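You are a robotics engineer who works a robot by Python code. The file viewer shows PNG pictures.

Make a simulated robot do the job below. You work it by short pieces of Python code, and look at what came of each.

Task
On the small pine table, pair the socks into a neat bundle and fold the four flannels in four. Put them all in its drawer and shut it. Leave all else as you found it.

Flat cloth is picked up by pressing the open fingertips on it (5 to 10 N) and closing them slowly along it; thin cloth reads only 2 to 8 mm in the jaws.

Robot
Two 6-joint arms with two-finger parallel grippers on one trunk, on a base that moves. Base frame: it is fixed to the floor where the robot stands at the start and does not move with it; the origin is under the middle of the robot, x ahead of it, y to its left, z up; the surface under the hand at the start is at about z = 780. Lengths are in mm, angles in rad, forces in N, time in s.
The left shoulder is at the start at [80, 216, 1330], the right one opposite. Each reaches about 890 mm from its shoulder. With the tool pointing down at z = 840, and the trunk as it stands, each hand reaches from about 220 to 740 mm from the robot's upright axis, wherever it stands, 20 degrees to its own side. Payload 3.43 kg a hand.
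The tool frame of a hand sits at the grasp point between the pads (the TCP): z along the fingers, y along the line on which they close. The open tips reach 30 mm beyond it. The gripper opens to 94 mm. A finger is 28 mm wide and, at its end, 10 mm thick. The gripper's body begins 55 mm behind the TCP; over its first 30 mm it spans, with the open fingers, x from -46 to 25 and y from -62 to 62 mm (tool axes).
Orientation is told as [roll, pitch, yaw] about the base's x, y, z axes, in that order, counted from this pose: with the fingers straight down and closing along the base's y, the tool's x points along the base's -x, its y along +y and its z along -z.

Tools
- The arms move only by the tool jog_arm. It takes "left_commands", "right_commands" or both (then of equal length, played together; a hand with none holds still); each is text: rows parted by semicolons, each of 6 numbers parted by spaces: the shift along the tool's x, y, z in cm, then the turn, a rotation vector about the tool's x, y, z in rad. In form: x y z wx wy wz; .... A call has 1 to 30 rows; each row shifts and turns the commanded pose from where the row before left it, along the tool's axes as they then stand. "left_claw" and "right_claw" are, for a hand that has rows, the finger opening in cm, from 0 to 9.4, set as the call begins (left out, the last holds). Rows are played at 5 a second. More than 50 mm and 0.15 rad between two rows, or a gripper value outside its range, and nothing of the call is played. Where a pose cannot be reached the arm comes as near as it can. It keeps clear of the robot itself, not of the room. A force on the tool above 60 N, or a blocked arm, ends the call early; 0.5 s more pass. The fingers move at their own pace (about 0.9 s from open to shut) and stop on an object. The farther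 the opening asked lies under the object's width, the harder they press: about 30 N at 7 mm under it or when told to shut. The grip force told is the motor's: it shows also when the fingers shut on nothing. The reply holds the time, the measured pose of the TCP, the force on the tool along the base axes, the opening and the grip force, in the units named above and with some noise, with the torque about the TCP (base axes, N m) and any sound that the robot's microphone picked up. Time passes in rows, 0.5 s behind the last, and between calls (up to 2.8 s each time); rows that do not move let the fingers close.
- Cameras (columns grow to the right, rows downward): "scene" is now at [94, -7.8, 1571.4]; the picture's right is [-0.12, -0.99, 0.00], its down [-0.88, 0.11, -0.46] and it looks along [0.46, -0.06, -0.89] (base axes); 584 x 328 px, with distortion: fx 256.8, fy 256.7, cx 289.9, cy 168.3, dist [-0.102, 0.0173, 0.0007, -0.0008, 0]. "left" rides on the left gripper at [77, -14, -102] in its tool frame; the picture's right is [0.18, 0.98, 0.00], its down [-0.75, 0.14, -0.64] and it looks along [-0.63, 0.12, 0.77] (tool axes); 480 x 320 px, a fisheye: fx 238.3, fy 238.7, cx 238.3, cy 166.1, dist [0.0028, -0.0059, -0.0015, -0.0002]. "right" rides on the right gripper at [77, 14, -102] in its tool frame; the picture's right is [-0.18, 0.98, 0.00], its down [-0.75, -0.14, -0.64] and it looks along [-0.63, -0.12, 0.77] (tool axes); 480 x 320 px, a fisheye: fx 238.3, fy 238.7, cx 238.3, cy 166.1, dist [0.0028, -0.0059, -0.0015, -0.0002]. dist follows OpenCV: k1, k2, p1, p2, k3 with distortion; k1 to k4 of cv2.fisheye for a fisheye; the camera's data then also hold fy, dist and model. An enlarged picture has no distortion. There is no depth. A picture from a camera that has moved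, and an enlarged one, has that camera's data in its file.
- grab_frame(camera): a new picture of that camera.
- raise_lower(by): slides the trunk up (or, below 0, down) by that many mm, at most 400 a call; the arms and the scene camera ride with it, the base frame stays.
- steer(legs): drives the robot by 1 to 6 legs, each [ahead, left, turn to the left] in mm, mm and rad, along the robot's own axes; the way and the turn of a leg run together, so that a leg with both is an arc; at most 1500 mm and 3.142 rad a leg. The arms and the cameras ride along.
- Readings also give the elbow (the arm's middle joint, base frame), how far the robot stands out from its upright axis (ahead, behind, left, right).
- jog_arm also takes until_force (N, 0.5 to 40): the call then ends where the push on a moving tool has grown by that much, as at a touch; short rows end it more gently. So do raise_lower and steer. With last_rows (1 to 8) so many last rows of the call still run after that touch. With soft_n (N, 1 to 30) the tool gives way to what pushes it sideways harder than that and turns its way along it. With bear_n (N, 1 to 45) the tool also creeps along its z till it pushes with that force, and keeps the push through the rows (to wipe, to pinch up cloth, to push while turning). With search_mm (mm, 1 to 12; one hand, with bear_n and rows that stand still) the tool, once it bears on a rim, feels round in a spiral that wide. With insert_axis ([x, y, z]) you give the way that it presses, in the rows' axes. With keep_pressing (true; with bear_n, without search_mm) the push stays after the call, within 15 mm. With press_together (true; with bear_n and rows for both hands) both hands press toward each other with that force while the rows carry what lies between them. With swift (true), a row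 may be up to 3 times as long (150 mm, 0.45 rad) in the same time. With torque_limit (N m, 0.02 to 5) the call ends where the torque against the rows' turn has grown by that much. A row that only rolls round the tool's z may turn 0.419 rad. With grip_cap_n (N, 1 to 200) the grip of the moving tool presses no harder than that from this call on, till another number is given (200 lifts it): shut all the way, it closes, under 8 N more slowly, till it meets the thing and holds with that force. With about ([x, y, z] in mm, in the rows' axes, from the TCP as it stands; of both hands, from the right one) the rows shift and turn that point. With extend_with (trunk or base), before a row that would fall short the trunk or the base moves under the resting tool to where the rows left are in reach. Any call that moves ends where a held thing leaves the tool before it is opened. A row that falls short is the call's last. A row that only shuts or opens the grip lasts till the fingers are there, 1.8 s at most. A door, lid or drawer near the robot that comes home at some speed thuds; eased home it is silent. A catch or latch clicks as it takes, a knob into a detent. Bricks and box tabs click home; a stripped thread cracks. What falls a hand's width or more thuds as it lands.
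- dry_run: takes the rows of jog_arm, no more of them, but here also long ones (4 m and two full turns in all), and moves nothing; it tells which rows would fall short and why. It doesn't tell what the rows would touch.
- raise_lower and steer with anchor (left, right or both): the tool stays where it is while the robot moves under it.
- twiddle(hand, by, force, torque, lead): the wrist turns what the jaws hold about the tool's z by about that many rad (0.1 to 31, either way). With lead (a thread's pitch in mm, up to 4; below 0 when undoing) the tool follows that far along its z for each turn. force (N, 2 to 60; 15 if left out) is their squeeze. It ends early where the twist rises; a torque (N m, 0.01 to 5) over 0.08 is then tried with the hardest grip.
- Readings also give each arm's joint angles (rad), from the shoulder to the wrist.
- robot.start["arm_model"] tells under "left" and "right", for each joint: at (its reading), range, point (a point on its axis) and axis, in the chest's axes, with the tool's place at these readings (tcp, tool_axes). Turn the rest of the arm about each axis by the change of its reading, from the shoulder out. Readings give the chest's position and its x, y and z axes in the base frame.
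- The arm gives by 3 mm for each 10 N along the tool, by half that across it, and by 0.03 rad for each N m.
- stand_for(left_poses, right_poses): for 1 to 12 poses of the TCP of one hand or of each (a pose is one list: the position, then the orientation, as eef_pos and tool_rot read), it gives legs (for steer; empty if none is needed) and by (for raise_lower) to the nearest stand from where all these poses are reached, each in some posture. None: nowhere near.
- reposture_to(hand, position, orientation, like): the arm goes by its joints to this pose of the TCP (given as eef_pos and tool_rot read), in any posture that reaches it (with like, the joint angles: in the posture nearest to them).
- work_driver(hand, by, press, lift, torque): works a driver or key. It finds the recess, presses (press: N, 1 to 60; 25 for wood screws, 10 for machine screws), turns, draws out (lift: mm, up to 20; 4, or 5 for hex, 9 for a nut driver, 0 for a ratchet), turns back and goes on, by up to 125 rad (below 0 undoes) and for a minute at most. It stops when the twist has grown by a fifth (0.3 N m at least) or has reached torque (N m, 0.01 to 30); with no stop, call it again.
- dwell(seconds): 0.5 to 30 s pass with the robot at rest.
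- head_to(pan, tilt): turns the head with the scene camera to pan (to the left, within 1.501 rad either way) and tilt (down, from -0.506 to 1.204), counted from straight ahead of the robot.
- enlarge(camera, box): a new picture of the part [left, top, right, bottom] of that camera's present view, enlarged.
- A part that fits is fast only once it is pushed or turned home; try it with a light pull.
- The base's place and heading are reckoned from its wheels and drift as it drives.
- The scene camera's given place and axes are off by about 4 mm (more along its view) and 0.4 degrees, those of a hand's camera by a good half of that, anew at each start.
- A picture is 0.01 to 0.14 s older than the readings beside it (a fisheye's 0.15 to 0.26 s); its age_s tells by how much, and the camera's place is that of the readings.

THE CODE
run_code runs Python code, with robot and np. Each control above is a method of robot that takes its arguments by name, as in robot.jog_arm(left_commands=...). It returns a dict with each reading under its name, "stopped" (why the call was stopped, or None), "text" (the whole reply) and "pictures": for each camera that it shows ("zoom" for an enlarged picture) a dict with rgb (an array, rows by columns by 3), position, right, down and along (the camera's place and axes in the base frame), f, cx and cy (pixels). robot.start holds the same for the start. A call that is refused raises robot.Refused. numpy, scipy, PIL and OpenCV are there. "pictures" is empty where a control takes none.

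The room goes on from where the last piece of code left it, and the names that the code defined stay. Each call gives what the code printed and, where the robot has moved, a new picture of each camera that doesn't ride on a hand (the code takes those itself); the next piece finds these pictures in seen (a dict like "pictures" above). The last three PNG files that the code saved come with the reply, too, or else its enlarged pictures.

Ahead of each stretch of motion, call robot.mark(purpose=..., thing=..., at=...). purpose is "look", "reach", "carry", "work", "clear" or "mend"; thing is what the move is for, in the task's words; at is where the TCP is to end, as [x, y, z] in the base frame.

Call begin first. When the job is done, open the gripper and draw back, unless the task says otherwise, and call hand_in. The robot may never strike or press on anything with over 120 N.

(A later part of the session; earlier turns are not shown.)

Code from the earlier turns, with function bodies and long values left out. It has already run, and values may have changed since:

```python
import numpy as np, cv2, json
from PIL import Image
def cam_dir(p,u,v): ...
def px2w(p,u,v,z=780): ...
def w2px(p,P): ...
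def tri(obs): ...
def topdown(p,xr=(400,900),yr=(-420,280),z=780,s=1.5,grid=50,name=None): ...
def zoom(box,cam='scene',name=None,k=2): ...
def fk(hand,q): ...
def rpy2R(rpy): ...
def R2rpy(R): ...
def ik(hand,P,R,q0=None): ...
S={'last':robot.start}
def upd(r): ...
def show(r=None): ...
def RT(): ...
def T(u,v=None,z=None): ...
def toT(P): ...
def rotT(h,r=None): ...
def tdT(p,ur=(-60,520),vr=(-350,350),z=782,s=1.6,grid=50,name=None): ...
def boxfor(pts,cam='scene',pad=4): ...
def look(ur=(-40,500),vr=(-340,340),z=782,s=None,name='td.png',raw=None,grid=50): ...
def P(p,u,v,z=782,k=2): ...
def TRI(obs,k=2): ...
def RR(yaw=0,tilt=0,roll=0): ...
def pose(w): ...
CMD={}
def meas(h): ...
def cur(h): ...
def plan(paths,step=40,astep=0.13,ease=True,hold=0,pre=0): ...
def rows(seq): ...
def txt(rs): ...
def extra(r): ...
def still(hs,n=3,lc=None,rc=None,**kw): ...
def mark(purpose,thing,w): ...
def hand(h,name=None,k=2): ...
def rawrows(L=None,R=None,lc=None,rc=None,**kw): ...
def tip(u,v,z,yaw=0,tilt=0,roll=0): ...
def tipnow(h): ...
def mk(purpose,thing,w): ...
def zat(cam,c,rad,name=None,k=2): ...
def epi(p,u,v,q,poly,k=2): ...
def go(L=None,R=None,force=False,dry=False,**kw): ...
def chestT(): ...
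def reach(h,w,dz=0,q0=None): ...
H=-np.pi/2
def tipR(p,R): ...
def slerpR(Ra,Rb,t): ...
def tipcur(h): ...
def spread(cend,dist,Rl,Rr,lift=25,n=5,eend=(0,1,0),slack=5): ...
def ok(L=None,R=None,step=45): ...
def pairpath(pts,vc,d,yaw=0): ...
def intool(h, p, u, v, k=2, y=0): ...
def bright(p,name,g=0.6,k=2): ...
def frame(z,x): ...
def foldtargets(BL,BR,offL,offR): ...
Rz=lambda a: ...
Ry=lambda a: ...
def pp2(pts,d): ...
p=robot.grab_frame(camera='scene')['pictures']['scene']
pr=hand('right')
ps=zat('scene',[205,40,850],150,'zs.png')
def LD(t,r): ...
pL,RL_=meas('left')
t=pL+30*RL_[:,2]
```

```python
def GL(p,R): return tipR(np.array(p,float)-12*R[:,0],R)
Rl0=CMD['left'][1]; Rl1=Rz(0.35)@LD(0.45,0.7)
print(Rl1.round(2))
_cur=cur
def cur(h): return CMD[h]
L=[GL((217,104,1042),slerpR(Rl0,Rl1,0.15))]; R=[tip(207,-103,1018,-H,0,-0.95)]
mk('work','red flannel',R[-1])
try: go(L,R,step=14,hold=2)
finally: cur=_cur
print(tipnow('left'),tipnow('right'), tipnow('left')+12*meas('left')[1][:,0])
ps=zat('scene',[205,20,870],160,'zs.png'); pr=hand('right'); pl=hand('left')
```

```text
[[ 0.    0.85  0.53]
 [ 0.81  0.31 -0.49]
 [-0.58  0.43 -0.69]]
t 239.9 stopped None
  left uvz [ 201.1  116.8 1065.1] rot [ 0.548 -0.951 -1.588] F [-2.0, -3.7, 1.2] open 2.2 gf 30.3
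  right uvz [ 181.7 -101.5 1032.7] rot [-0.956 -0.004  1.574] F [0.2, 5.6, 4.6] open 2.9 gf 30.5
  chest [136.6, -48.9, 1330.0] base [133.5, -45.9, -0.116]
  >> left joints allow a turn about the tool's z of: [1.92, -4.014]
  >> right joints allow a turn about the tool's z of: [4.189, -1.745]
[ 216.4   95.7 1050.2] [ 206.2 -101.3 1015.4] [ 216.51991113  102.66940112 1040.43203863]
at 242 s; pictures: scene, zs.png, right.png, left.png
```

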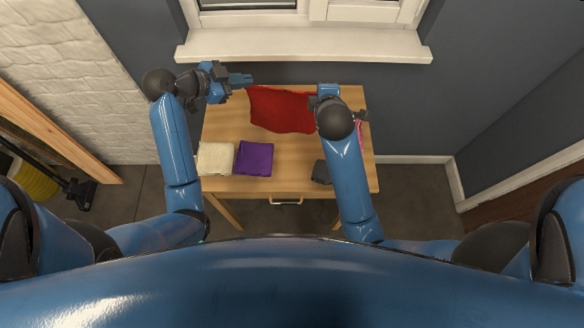

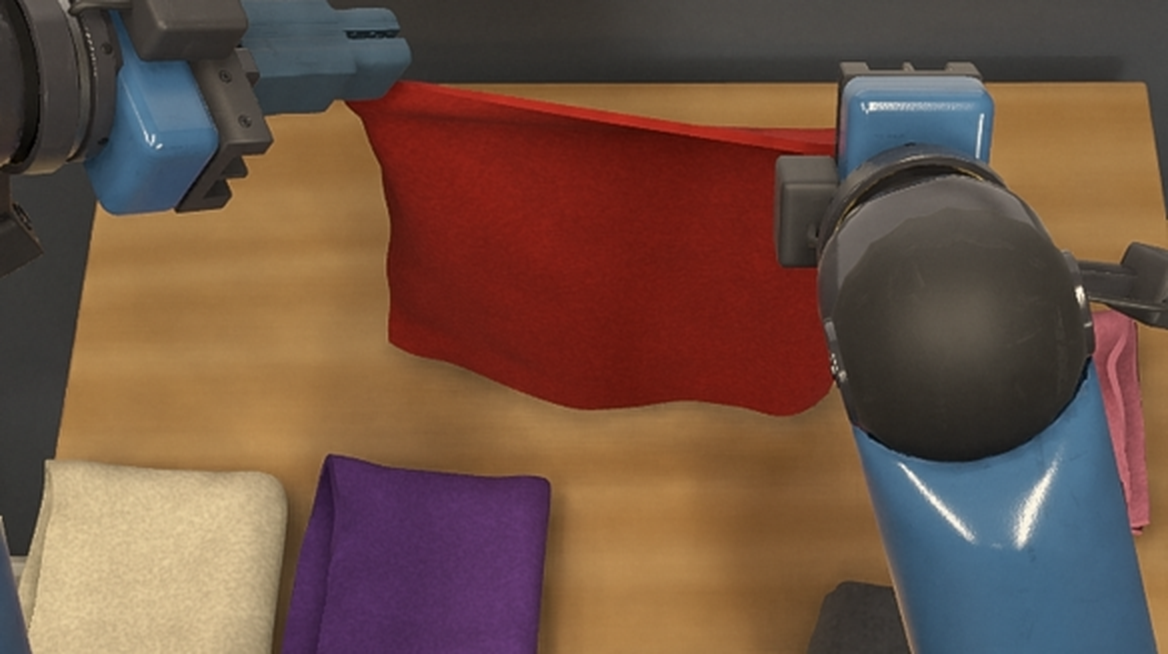

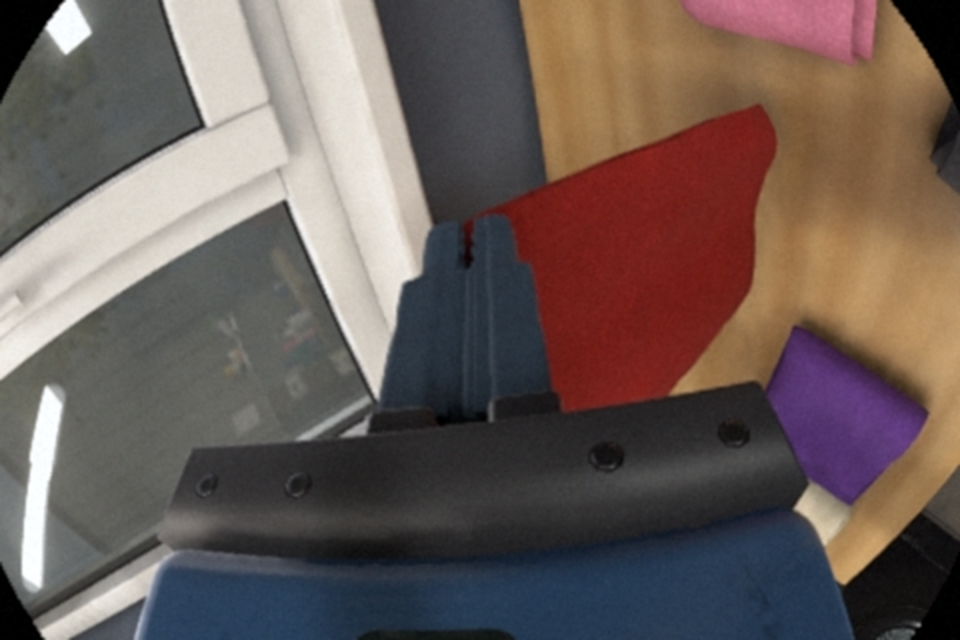

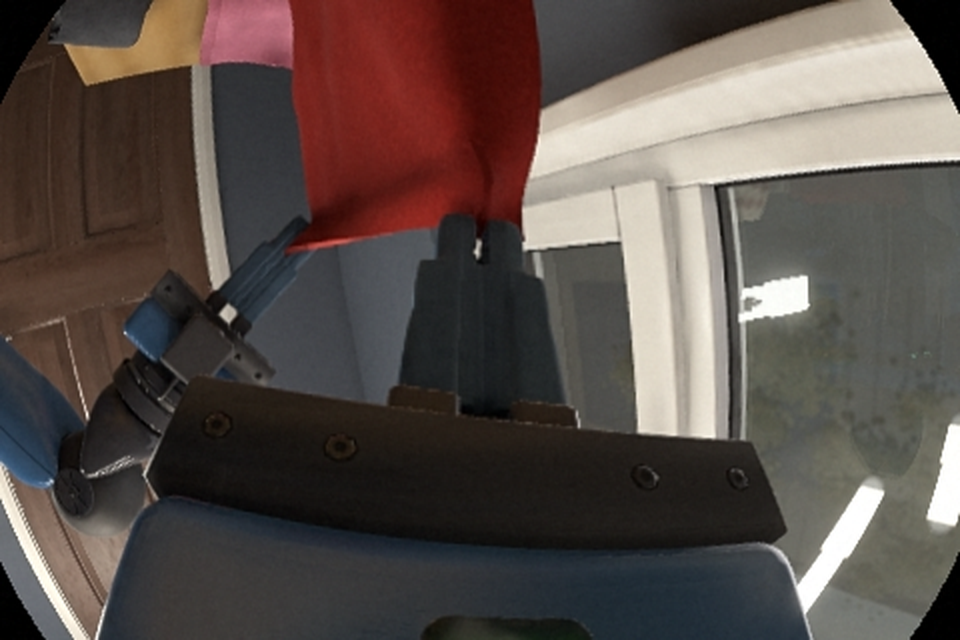

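```python
for z in (785,795,805,815,825):
    print(z,'scene LL',P(ps,390,343,z),'mid',P(ps,585,409,z),'r',P(ps,788,415,z),'right LR',P(pr,760,104,z),'bulge',P(pr,753,285,z),P(pr,777,150,z))
print(S['last']['left_mean force'],S['last']['right_mean force'])
```

```text
785 scene LL [259.6 134.4 785. ] mid [217.4  26.8 785. ] r [213.7 -82.3 785. ] right LR [ 218.8 -102.5  785. ] bulge [208.   34.4 785. ] [204.3 -74.7 785. ]
795 scene LL [252.9 132.6 795. ] mid [211.2  26.3 795. ] r [207.5 -81.4 795. ] right LR [ 214.5 -105.1  795. ] bulge [204.   27.2 795. ] [200.5 -78.3 795. ]
805 scene LL [246.1 130.7 805. ] mid [204.9  25.8 805. ] r [201.3 -80.5 805. ] right LR [ 210.1 -107.7  805. ] bulge [200.1  20.  805. ] [196.6 -81.8 805. ]
815 scene LL [239.3 128.9 815. ] mid [198.7  25.3 815. ] r [195.1 -79.6 815. ] right LR [ 205.8 -110.3  815. ] bulge [196.1  12.7 815. ] [192.8 -85.3 815. ]
825 scene LL [232.5 127.  825. ] mid [192.4  24.8 825. ] r [188.9 -78.7 825. ] right LR [ 201.5 -112.9  825. ] bulge [192.2   5.5 825. ] [189.  -88.9 825. ]
[-2.06, -3.6, 0.92] [0.09, 5.58, 4.53]
at 242 s; pictures: none, as the robot has not moved
```

```python
Rl1=Rz(0.7)@LD(0.45,0.7)
Rla=Rz(0.35)@cur('left')[1]
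L=[GL((206,101,1040),Rla)]; R=[tip(209,-103,1015,-H,0,-0.95)]
mk('work','red flannel',R[-1])
go(L,R,step=14,astep=0.1,hold=2)
print(tipnow('left'),tipnow('right'), tipnow('left')+12*meas('left')[1][:,0])
ps=zat('scene',[205,20,870],160,'zs.png'); pr=hand('right'); pl=hand('left')
```

```text
t 243.9 stopped None
  left uvz [ 186.3  109.2 1063.4] rot [ 0.538 -0.951 -1.23 ] F [-1.9, 0.7, 0.6] open 2.2 gf 30.0
  right uvz [ 183.1 -102.5 1029.3] rot [-0.956  0.     1.573] F [-0.7, 1.9, 4.6] open 2.9 gf 30.0
  chest [136.8, -48.9, 1330.0] base [133.5, -45.9, -0.116]
  >> left joints allow a turn about the tool's z of: [2.094, -3.665]
  >> right joints allow a turn about the tool's z of: [4.189, -1.745]
[ 207.8   94.6 1048.4] [ 207.6 -102.5 1012. ] [ 205.47021845  101.16955467 1038.63203863]
at 245 s; pictures: scene, zs.png, right.png, left.png
```

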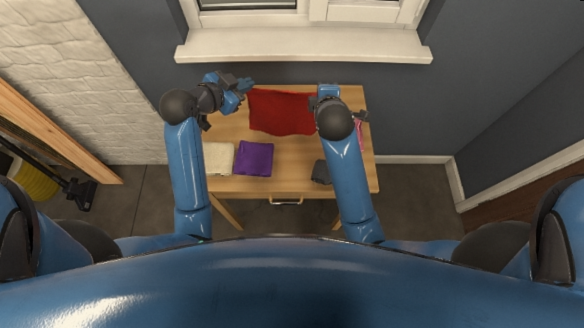

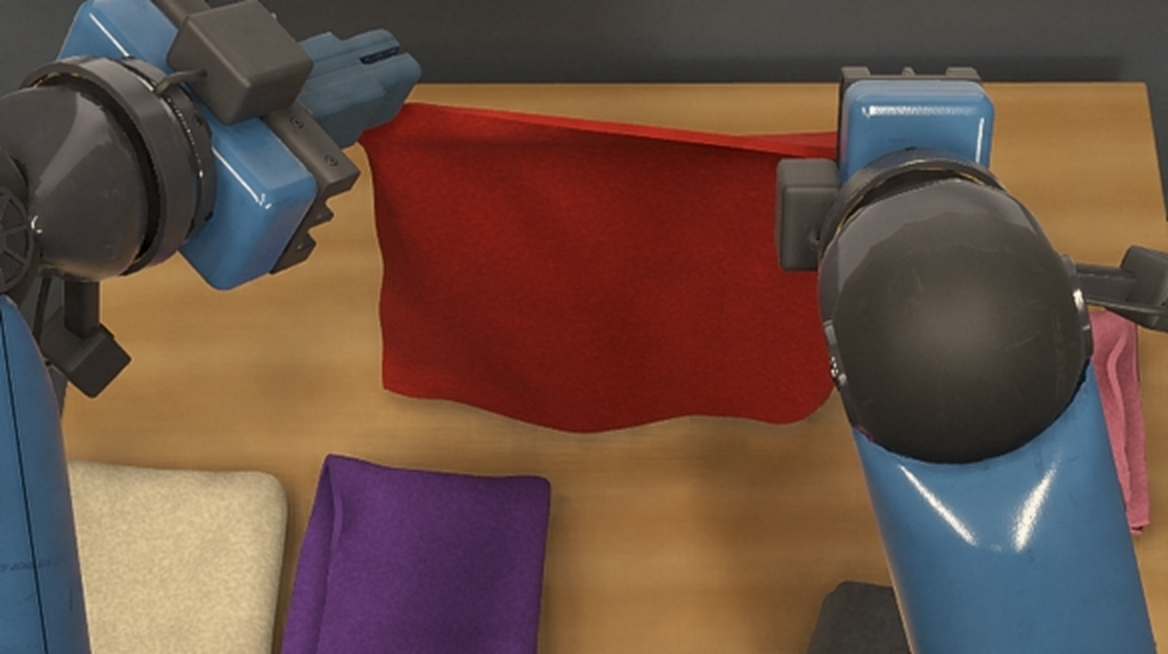

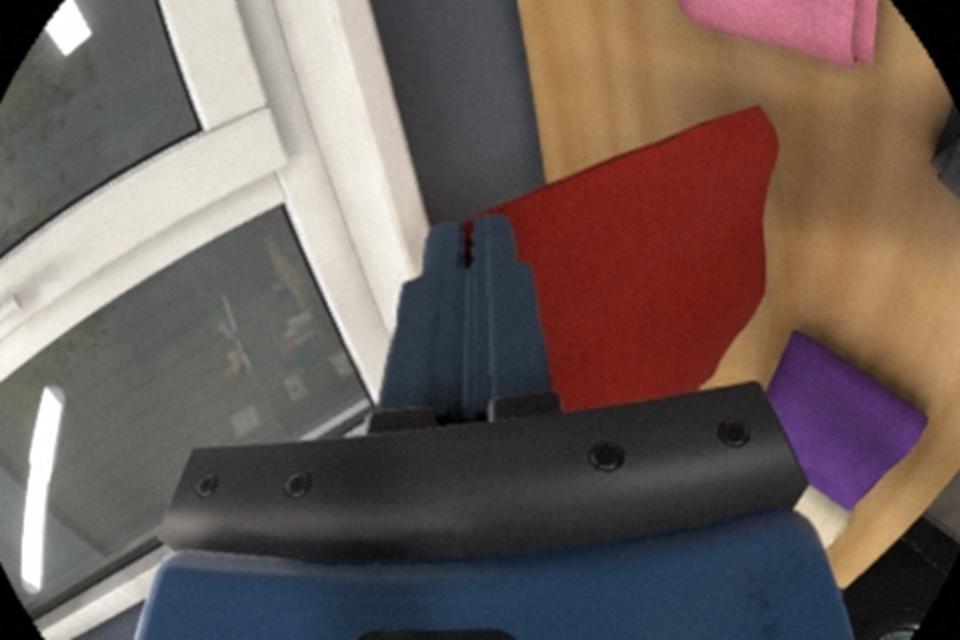

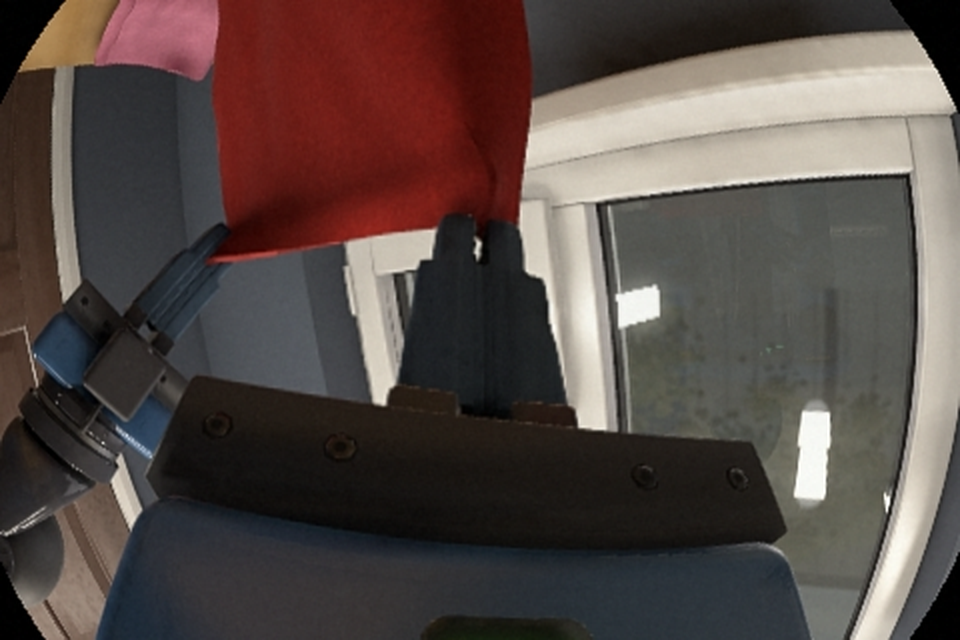

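```python
Rl1=Rz(0.6)@LD(0.45,0.72)
pts=[((218,1005),(218,1030),0.95,0.1,0),((244,988),(246,1011),0.92,0.3,2),((284,946),(286,967),0.85,0.55,4),((322,908),(324,927),0.77,0.8,6),((351,882),(352,901),0.7,1.0,6)]
L=[GL((g[0],101+dv,g[1]),slerpR(Rla,Rl1,s)) for r,g,tl,s,dv in pts]
R=[tip(r[0],-104+dv,r[1],-H,0,-tl) for r,g,tl,s,dv in pts]
mk('work','red flannel',R[-1])
go(L,R,step=22,hold=1)
ps=zat('scene',[270,20,800],160,'zs.png'); pr=hand('right'); pl=hand('left')
```

```text
t 247.8 stopped None
  left uvz [334.1 106.8 927. ] rot [ 0.569 -0.646 -1.335] F [-1.8, -1.6, 1.6] open 2.2 gf 30.4
  right uvz [331.9 -97.3 906.3] rot [-0.702  0.002  1.571] F [0.7, 5.0, 3.5] open 2.9 gf 30.4
  chest [136.3, -48.9, 1330.0] base [133.5, -45.9, -0.116]
  >> left joints allow a turn about the tool's z of: [1.745, -4.014]
  >> right joints allow a turn about the tool's z of: [4.189, -1.571]
at 248 s; pictures: scene, zs.png, right.png, left.png
```

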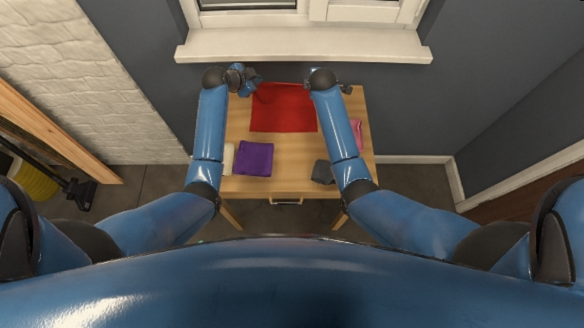

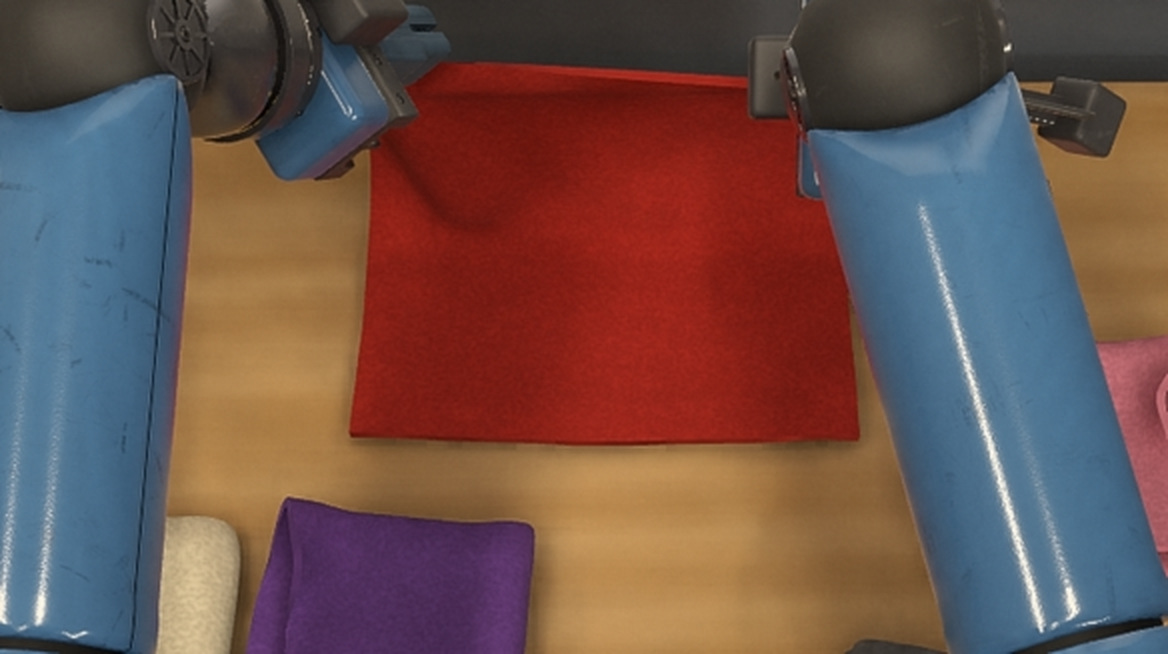

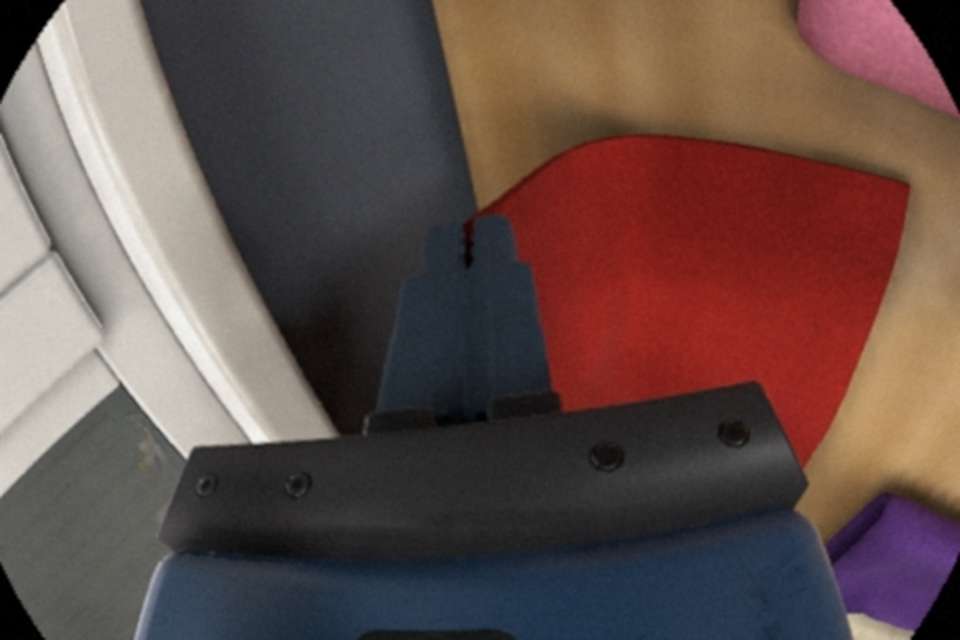

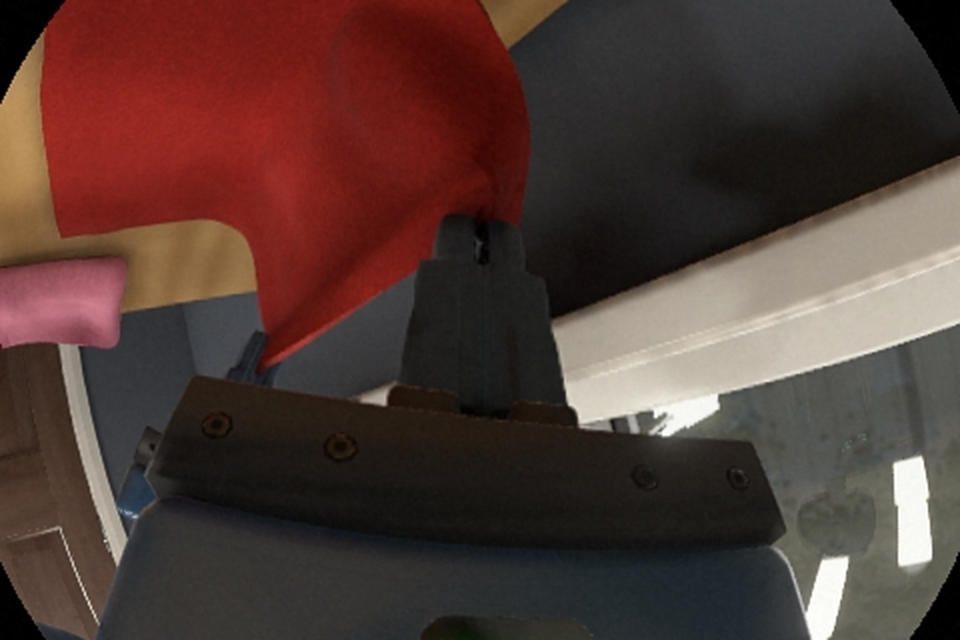

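```python
print('scene',P(ps,351,435,785),P(ps,858,439,785),P(ps,372,150,790))
print('right',P(pr,909,185,785),P(pr,760,149,785),P(pr,850,380,785),'left',P(pl,61,237,785),P(pl,150,225,785))
print(TRI([(ps,858,439),(pr,909,185),(pl,61,237)]))
plz=zoom([190,60,290,160],'left','zl.png'); prz=zoom([200,80,280,160],'right','zr.png')
```

```text
scene [224.2 134.1 785. ] [ 222.  -110.7  785. ] [393.8 133.6 790. ]
right [ 221.3 -113.   785. ] [ 284.3 -111.2  785. ] [218.5 -12.9 785. ] left [ 220.5 -113.1  785. ] [ 285.8 -111.9  785. ]
(array([ 221.2, -111.9,  785.4]), [1.3, 1.2, 0.7])
at 248 s; pictures: zl.png, zr.png
```

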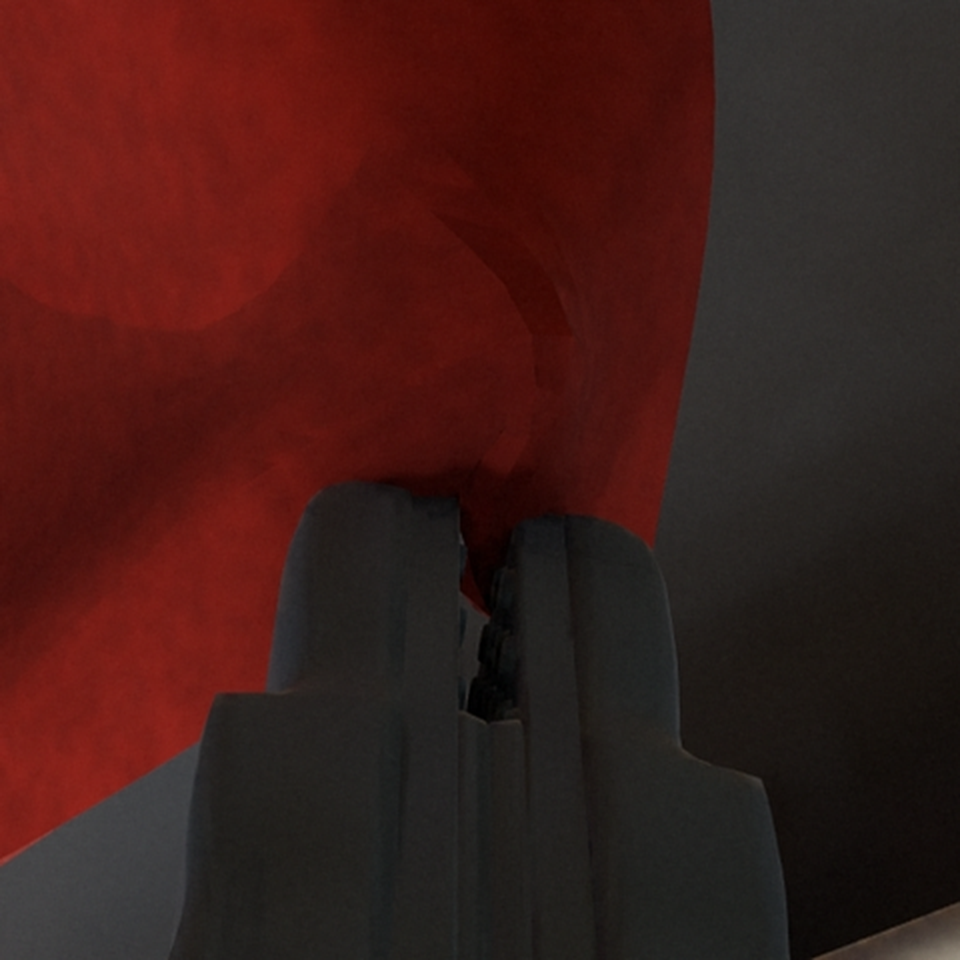

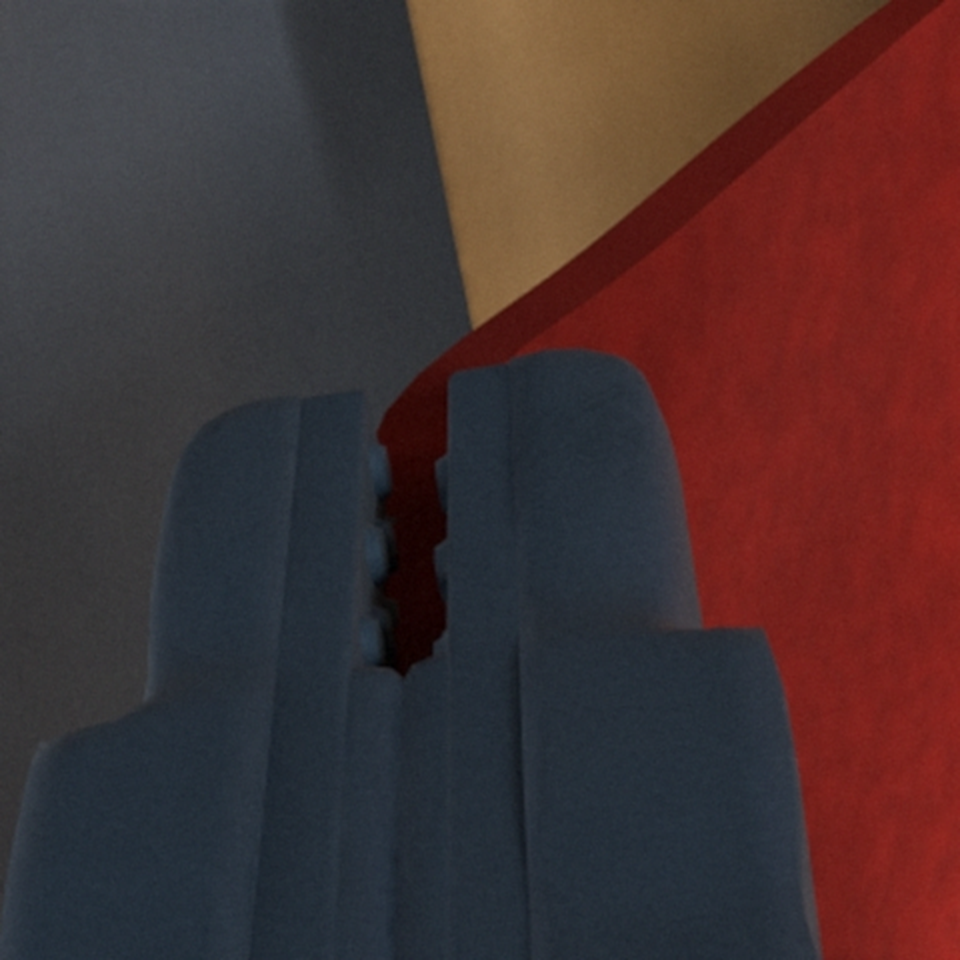

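```python
ps2=zat('scene',[345,110,890],50,'zs2.png')
print(meas('left')[1].round(2),tipnow('left'))
plz=zoom([170,0,330,160],'left','zl.png')
```

```text
[[-0.19  0.74  0.64]
 [ 0.78  0.51 -0.37]
 [-0.6   0.43 -0.67]] [353.4  95.8 906.8]
at 248 s; pictures: zs2.png, zl.png
```

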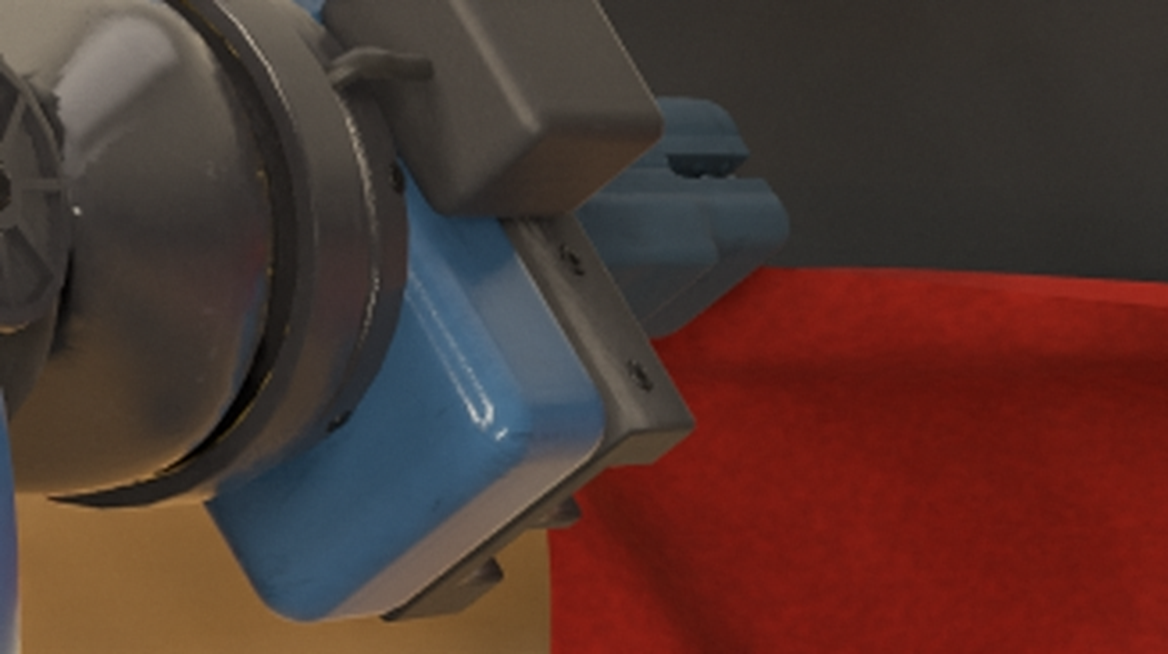

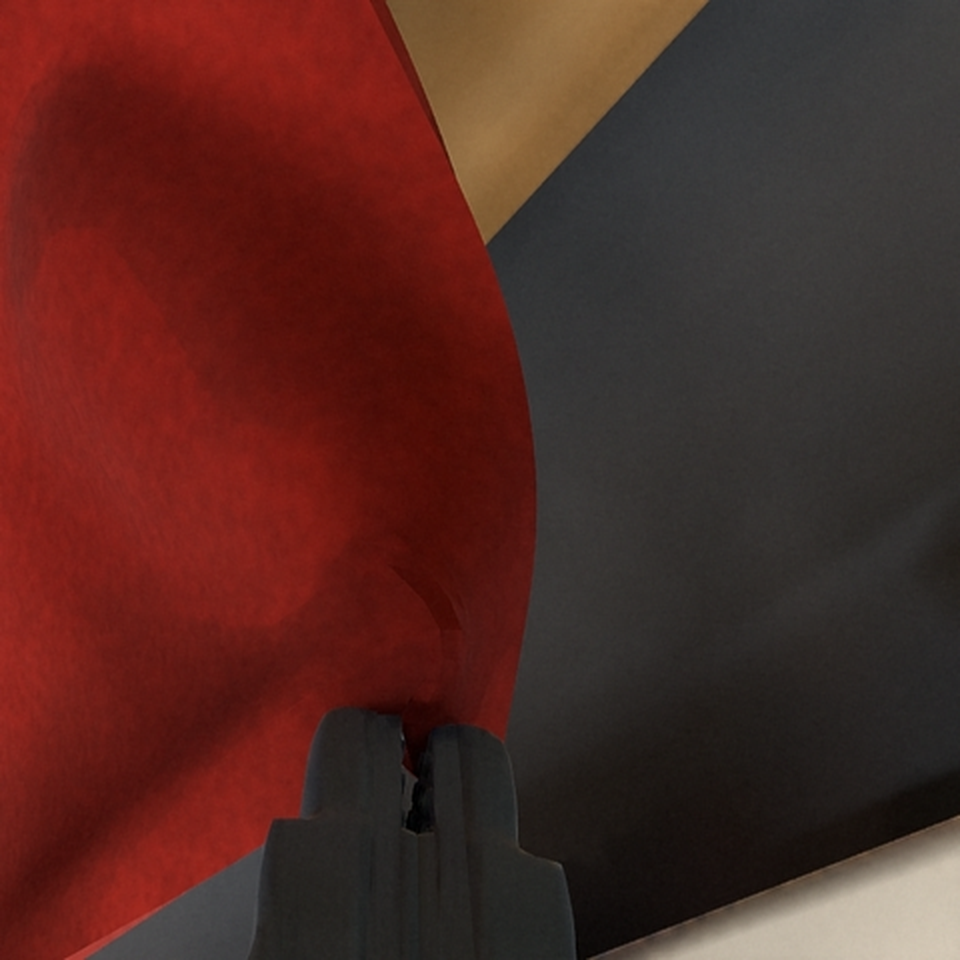

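```python
Rl2=Rz(0.8)@LD(0.5,0.72)
c0=240;c1=226
pts=[((90,866),(98,881),0.74,0.3),((48,840),(52,848),0.8,0.6),((15,812),(16,814),0.85,0.9),((0,801),(0,798),0.87,1.0)]
L=[GL((c1+g[0],104,g[1]),slerpR(Rl1,Rl2,s)) for r,g,tl,s in pts]
R=[tip(c0+r[0],-100,r[1],-H,0,-tl) for r,g,tl,s in pts]
mk('work','red flannel',R[-1])
go(L,R,step=22,hold=1)
ps=zat('scene',[270,20,800],160,'zs.png'); pr=hand('right'); pl=hand('left')
```

```text
t 250.0 stopped None
  left uvz [208.7 100.2 824.6] rot [ 0.634 -0.623 -1.176] F [-1.2, -3.3, 2.4] open 2.2 gf 30.1
  right uvz [217.8 -99.4 820.1] rot [-0.868  0.     1.574] F [0.7, 2.6, 2.5] open 2.9 gf 29.2
  chest [136.6, -48.9, 1330.0] base [133.5, -45.9, -0.116]
  >> left joints allow a turn about the tool's z of: [2.094, -3.84]
  >> right joints allow a turn about the tool's z of: [4.014, -1.92]
at 250 s; pictures: scene, zs.png, right.png, left.png
```

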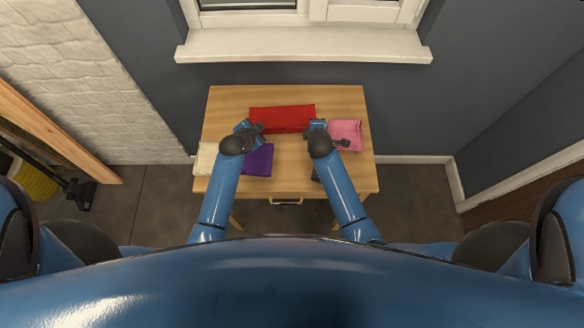

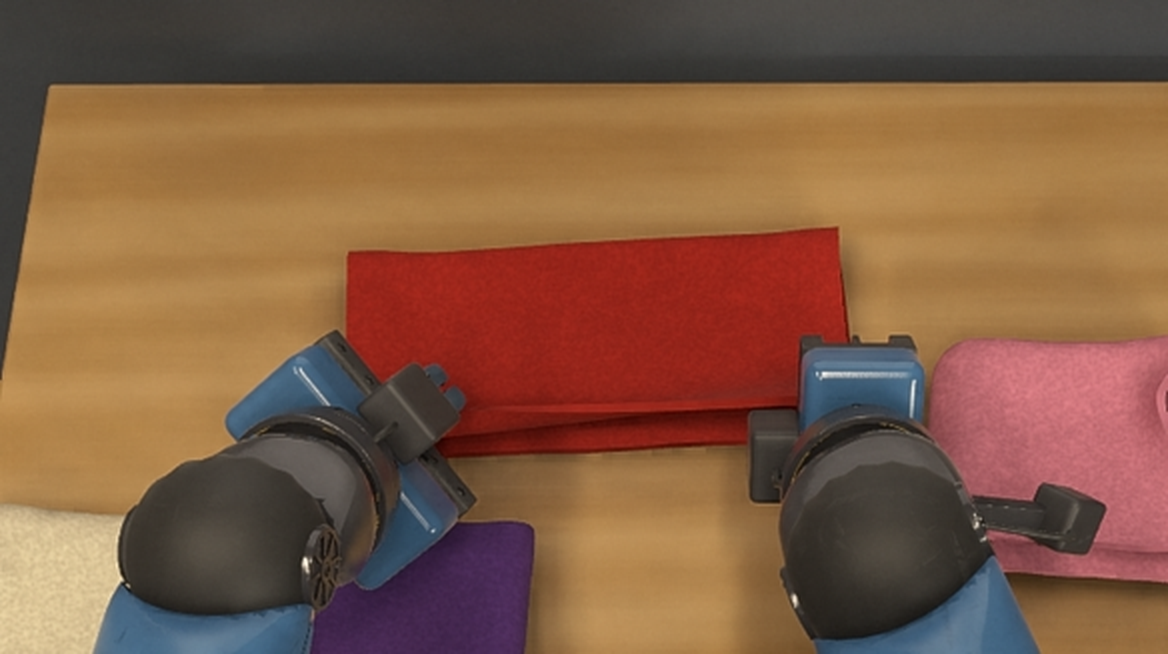

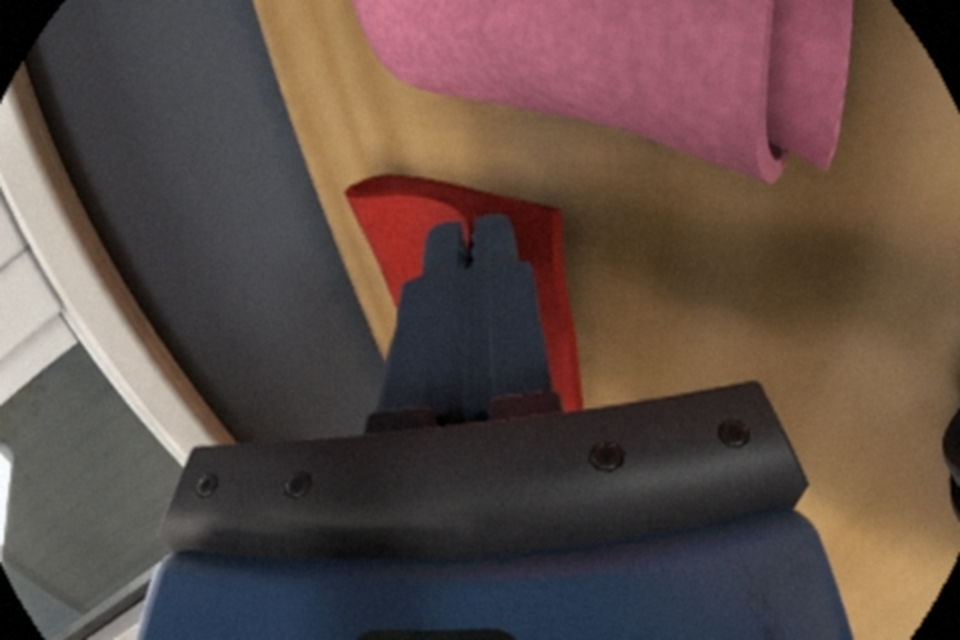

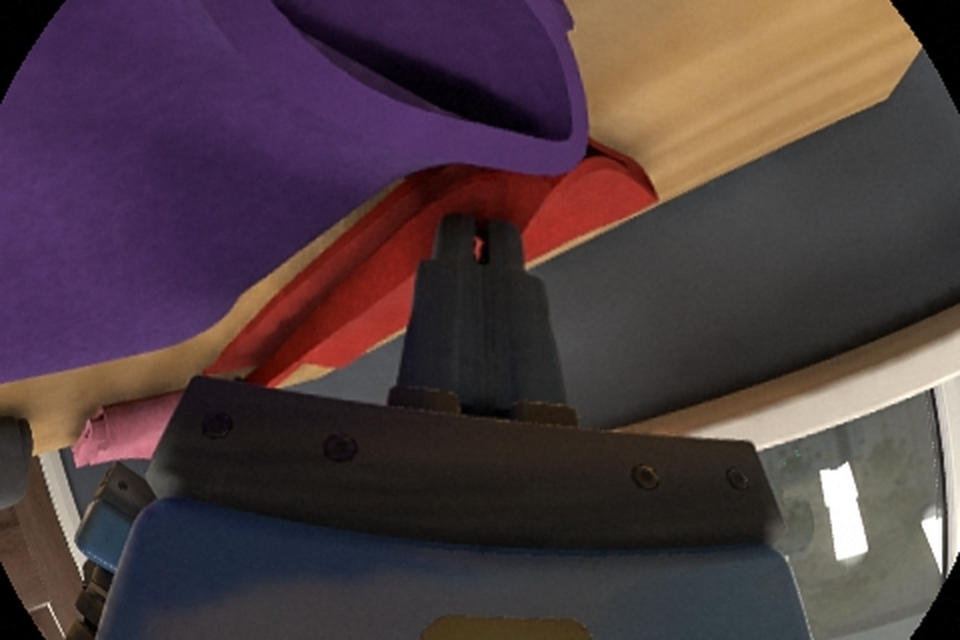

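```python
print('bottom edge',P(ps,447,458,784),P(ps,600,452,784),P(ps,745,443,784),'BR',P(pr,561,210,785))
print('top edge',P(ps,450,441,800),P(ps,600,423,805),P(ps,745,408,812))
print('fold',P(ps,347,252,805),P(ps,838,227,805))
print(tipnow('left')+12*meas('left')[1][:,0],tipnow('right'))
plz=zoom([160,40,340,160],'left','zl.png'); ps2=zat('scene',[235,70,800],60,'zs2.png')
```

```text
bottom edge [211.8  87.3 784. ] [215.2  13.7 784. ] [220.3 -56.2 784. ] BR [ 217.7 -114.5  785. ]
top edge [211.3  84.3 800. ] [218.1  13.3 805. ] [221.9 -55.  812. ]
fold [317.3 139.2 805. ] [ 332.6 -103.7  805. ]
[226.85165304 102.99590076 797.99830987] [240.7 -99.3 800.7]
at 250 s; pictures: zl.png, zs2.png
```

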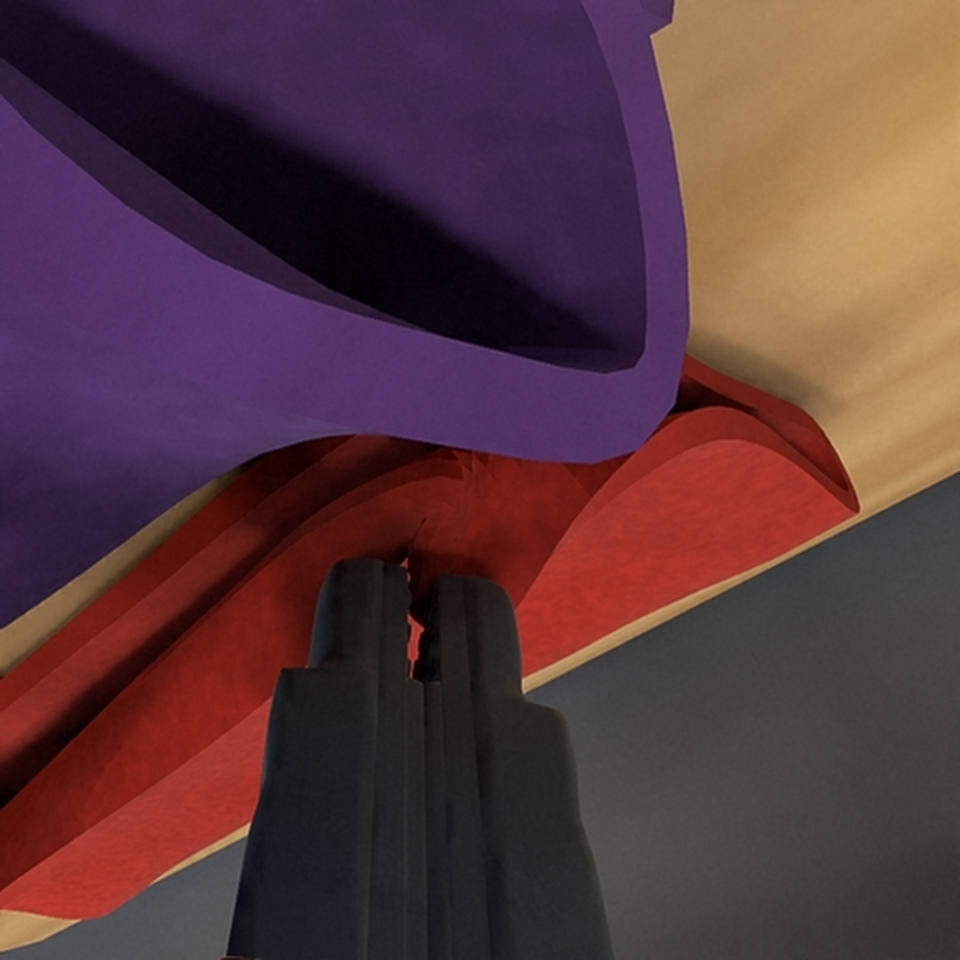

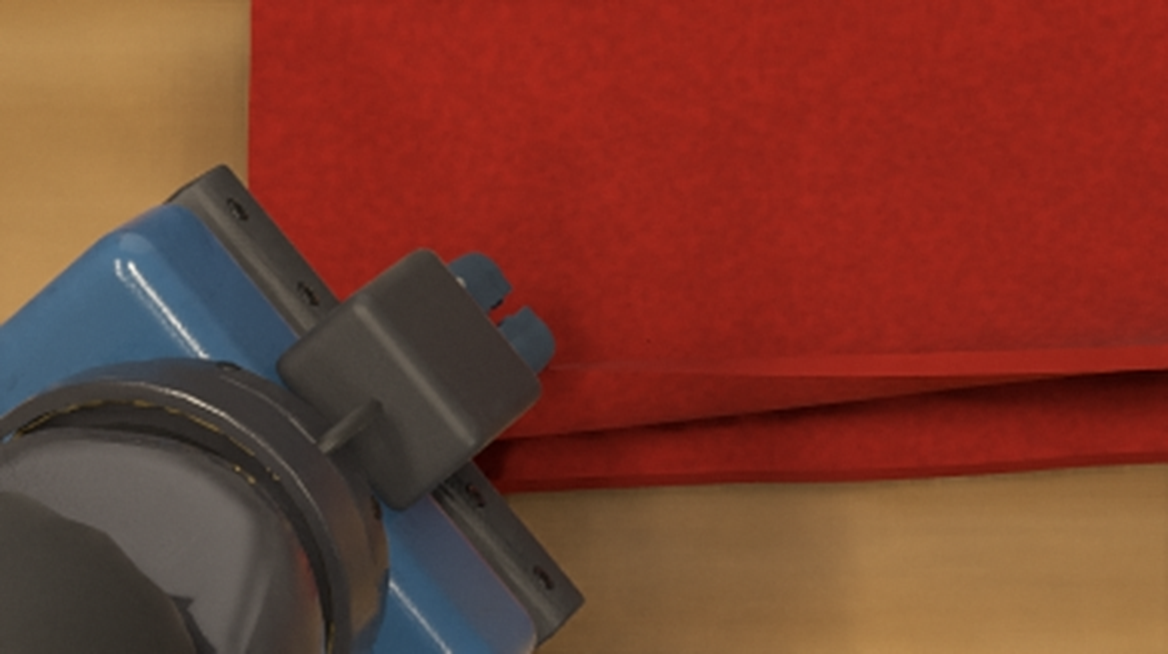

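```python
def back(h,d,up=0):
    p,R=cur(h); return (p-d*R[:,2]+[0,0,up],R)
L=[back('left',10,3),back('left',36,14)]; R=[back('right',10),back('right',36,4)]
mk('clear','red flannel',R[-1])
go(L,R,lc=15,rc=15,pre=2,step=22)
ps=zat('scene',[270,20,800],160,'zs.png'); pr=hand('right'); pl=hand('left')
```

```text
t 252.5 stopped None
  left uvz [181.3 108.2 860.4] rot [ 0.63  -0.618 -1.169] F [-2.4, 1.3, 0.9] open 15.1 gf 0.1
  right uvz [ 190.7 -100.2  847.2] rot [-0.876  0.     1.566] F [-0.9, 2.3, 2.5] open 14.8 gf 0.0
  chest [136.6, -48.9, 1330.0] base [133.5, -45.9, -0.116]
  >> left joints allow a turn about the tool's z of: [2.094, -3.84]
  >> right joints allow a turn about the tool's z of: [4.014, -1.92]
at 253 s; pictures: scene, zs.png, right.png, left.png
```

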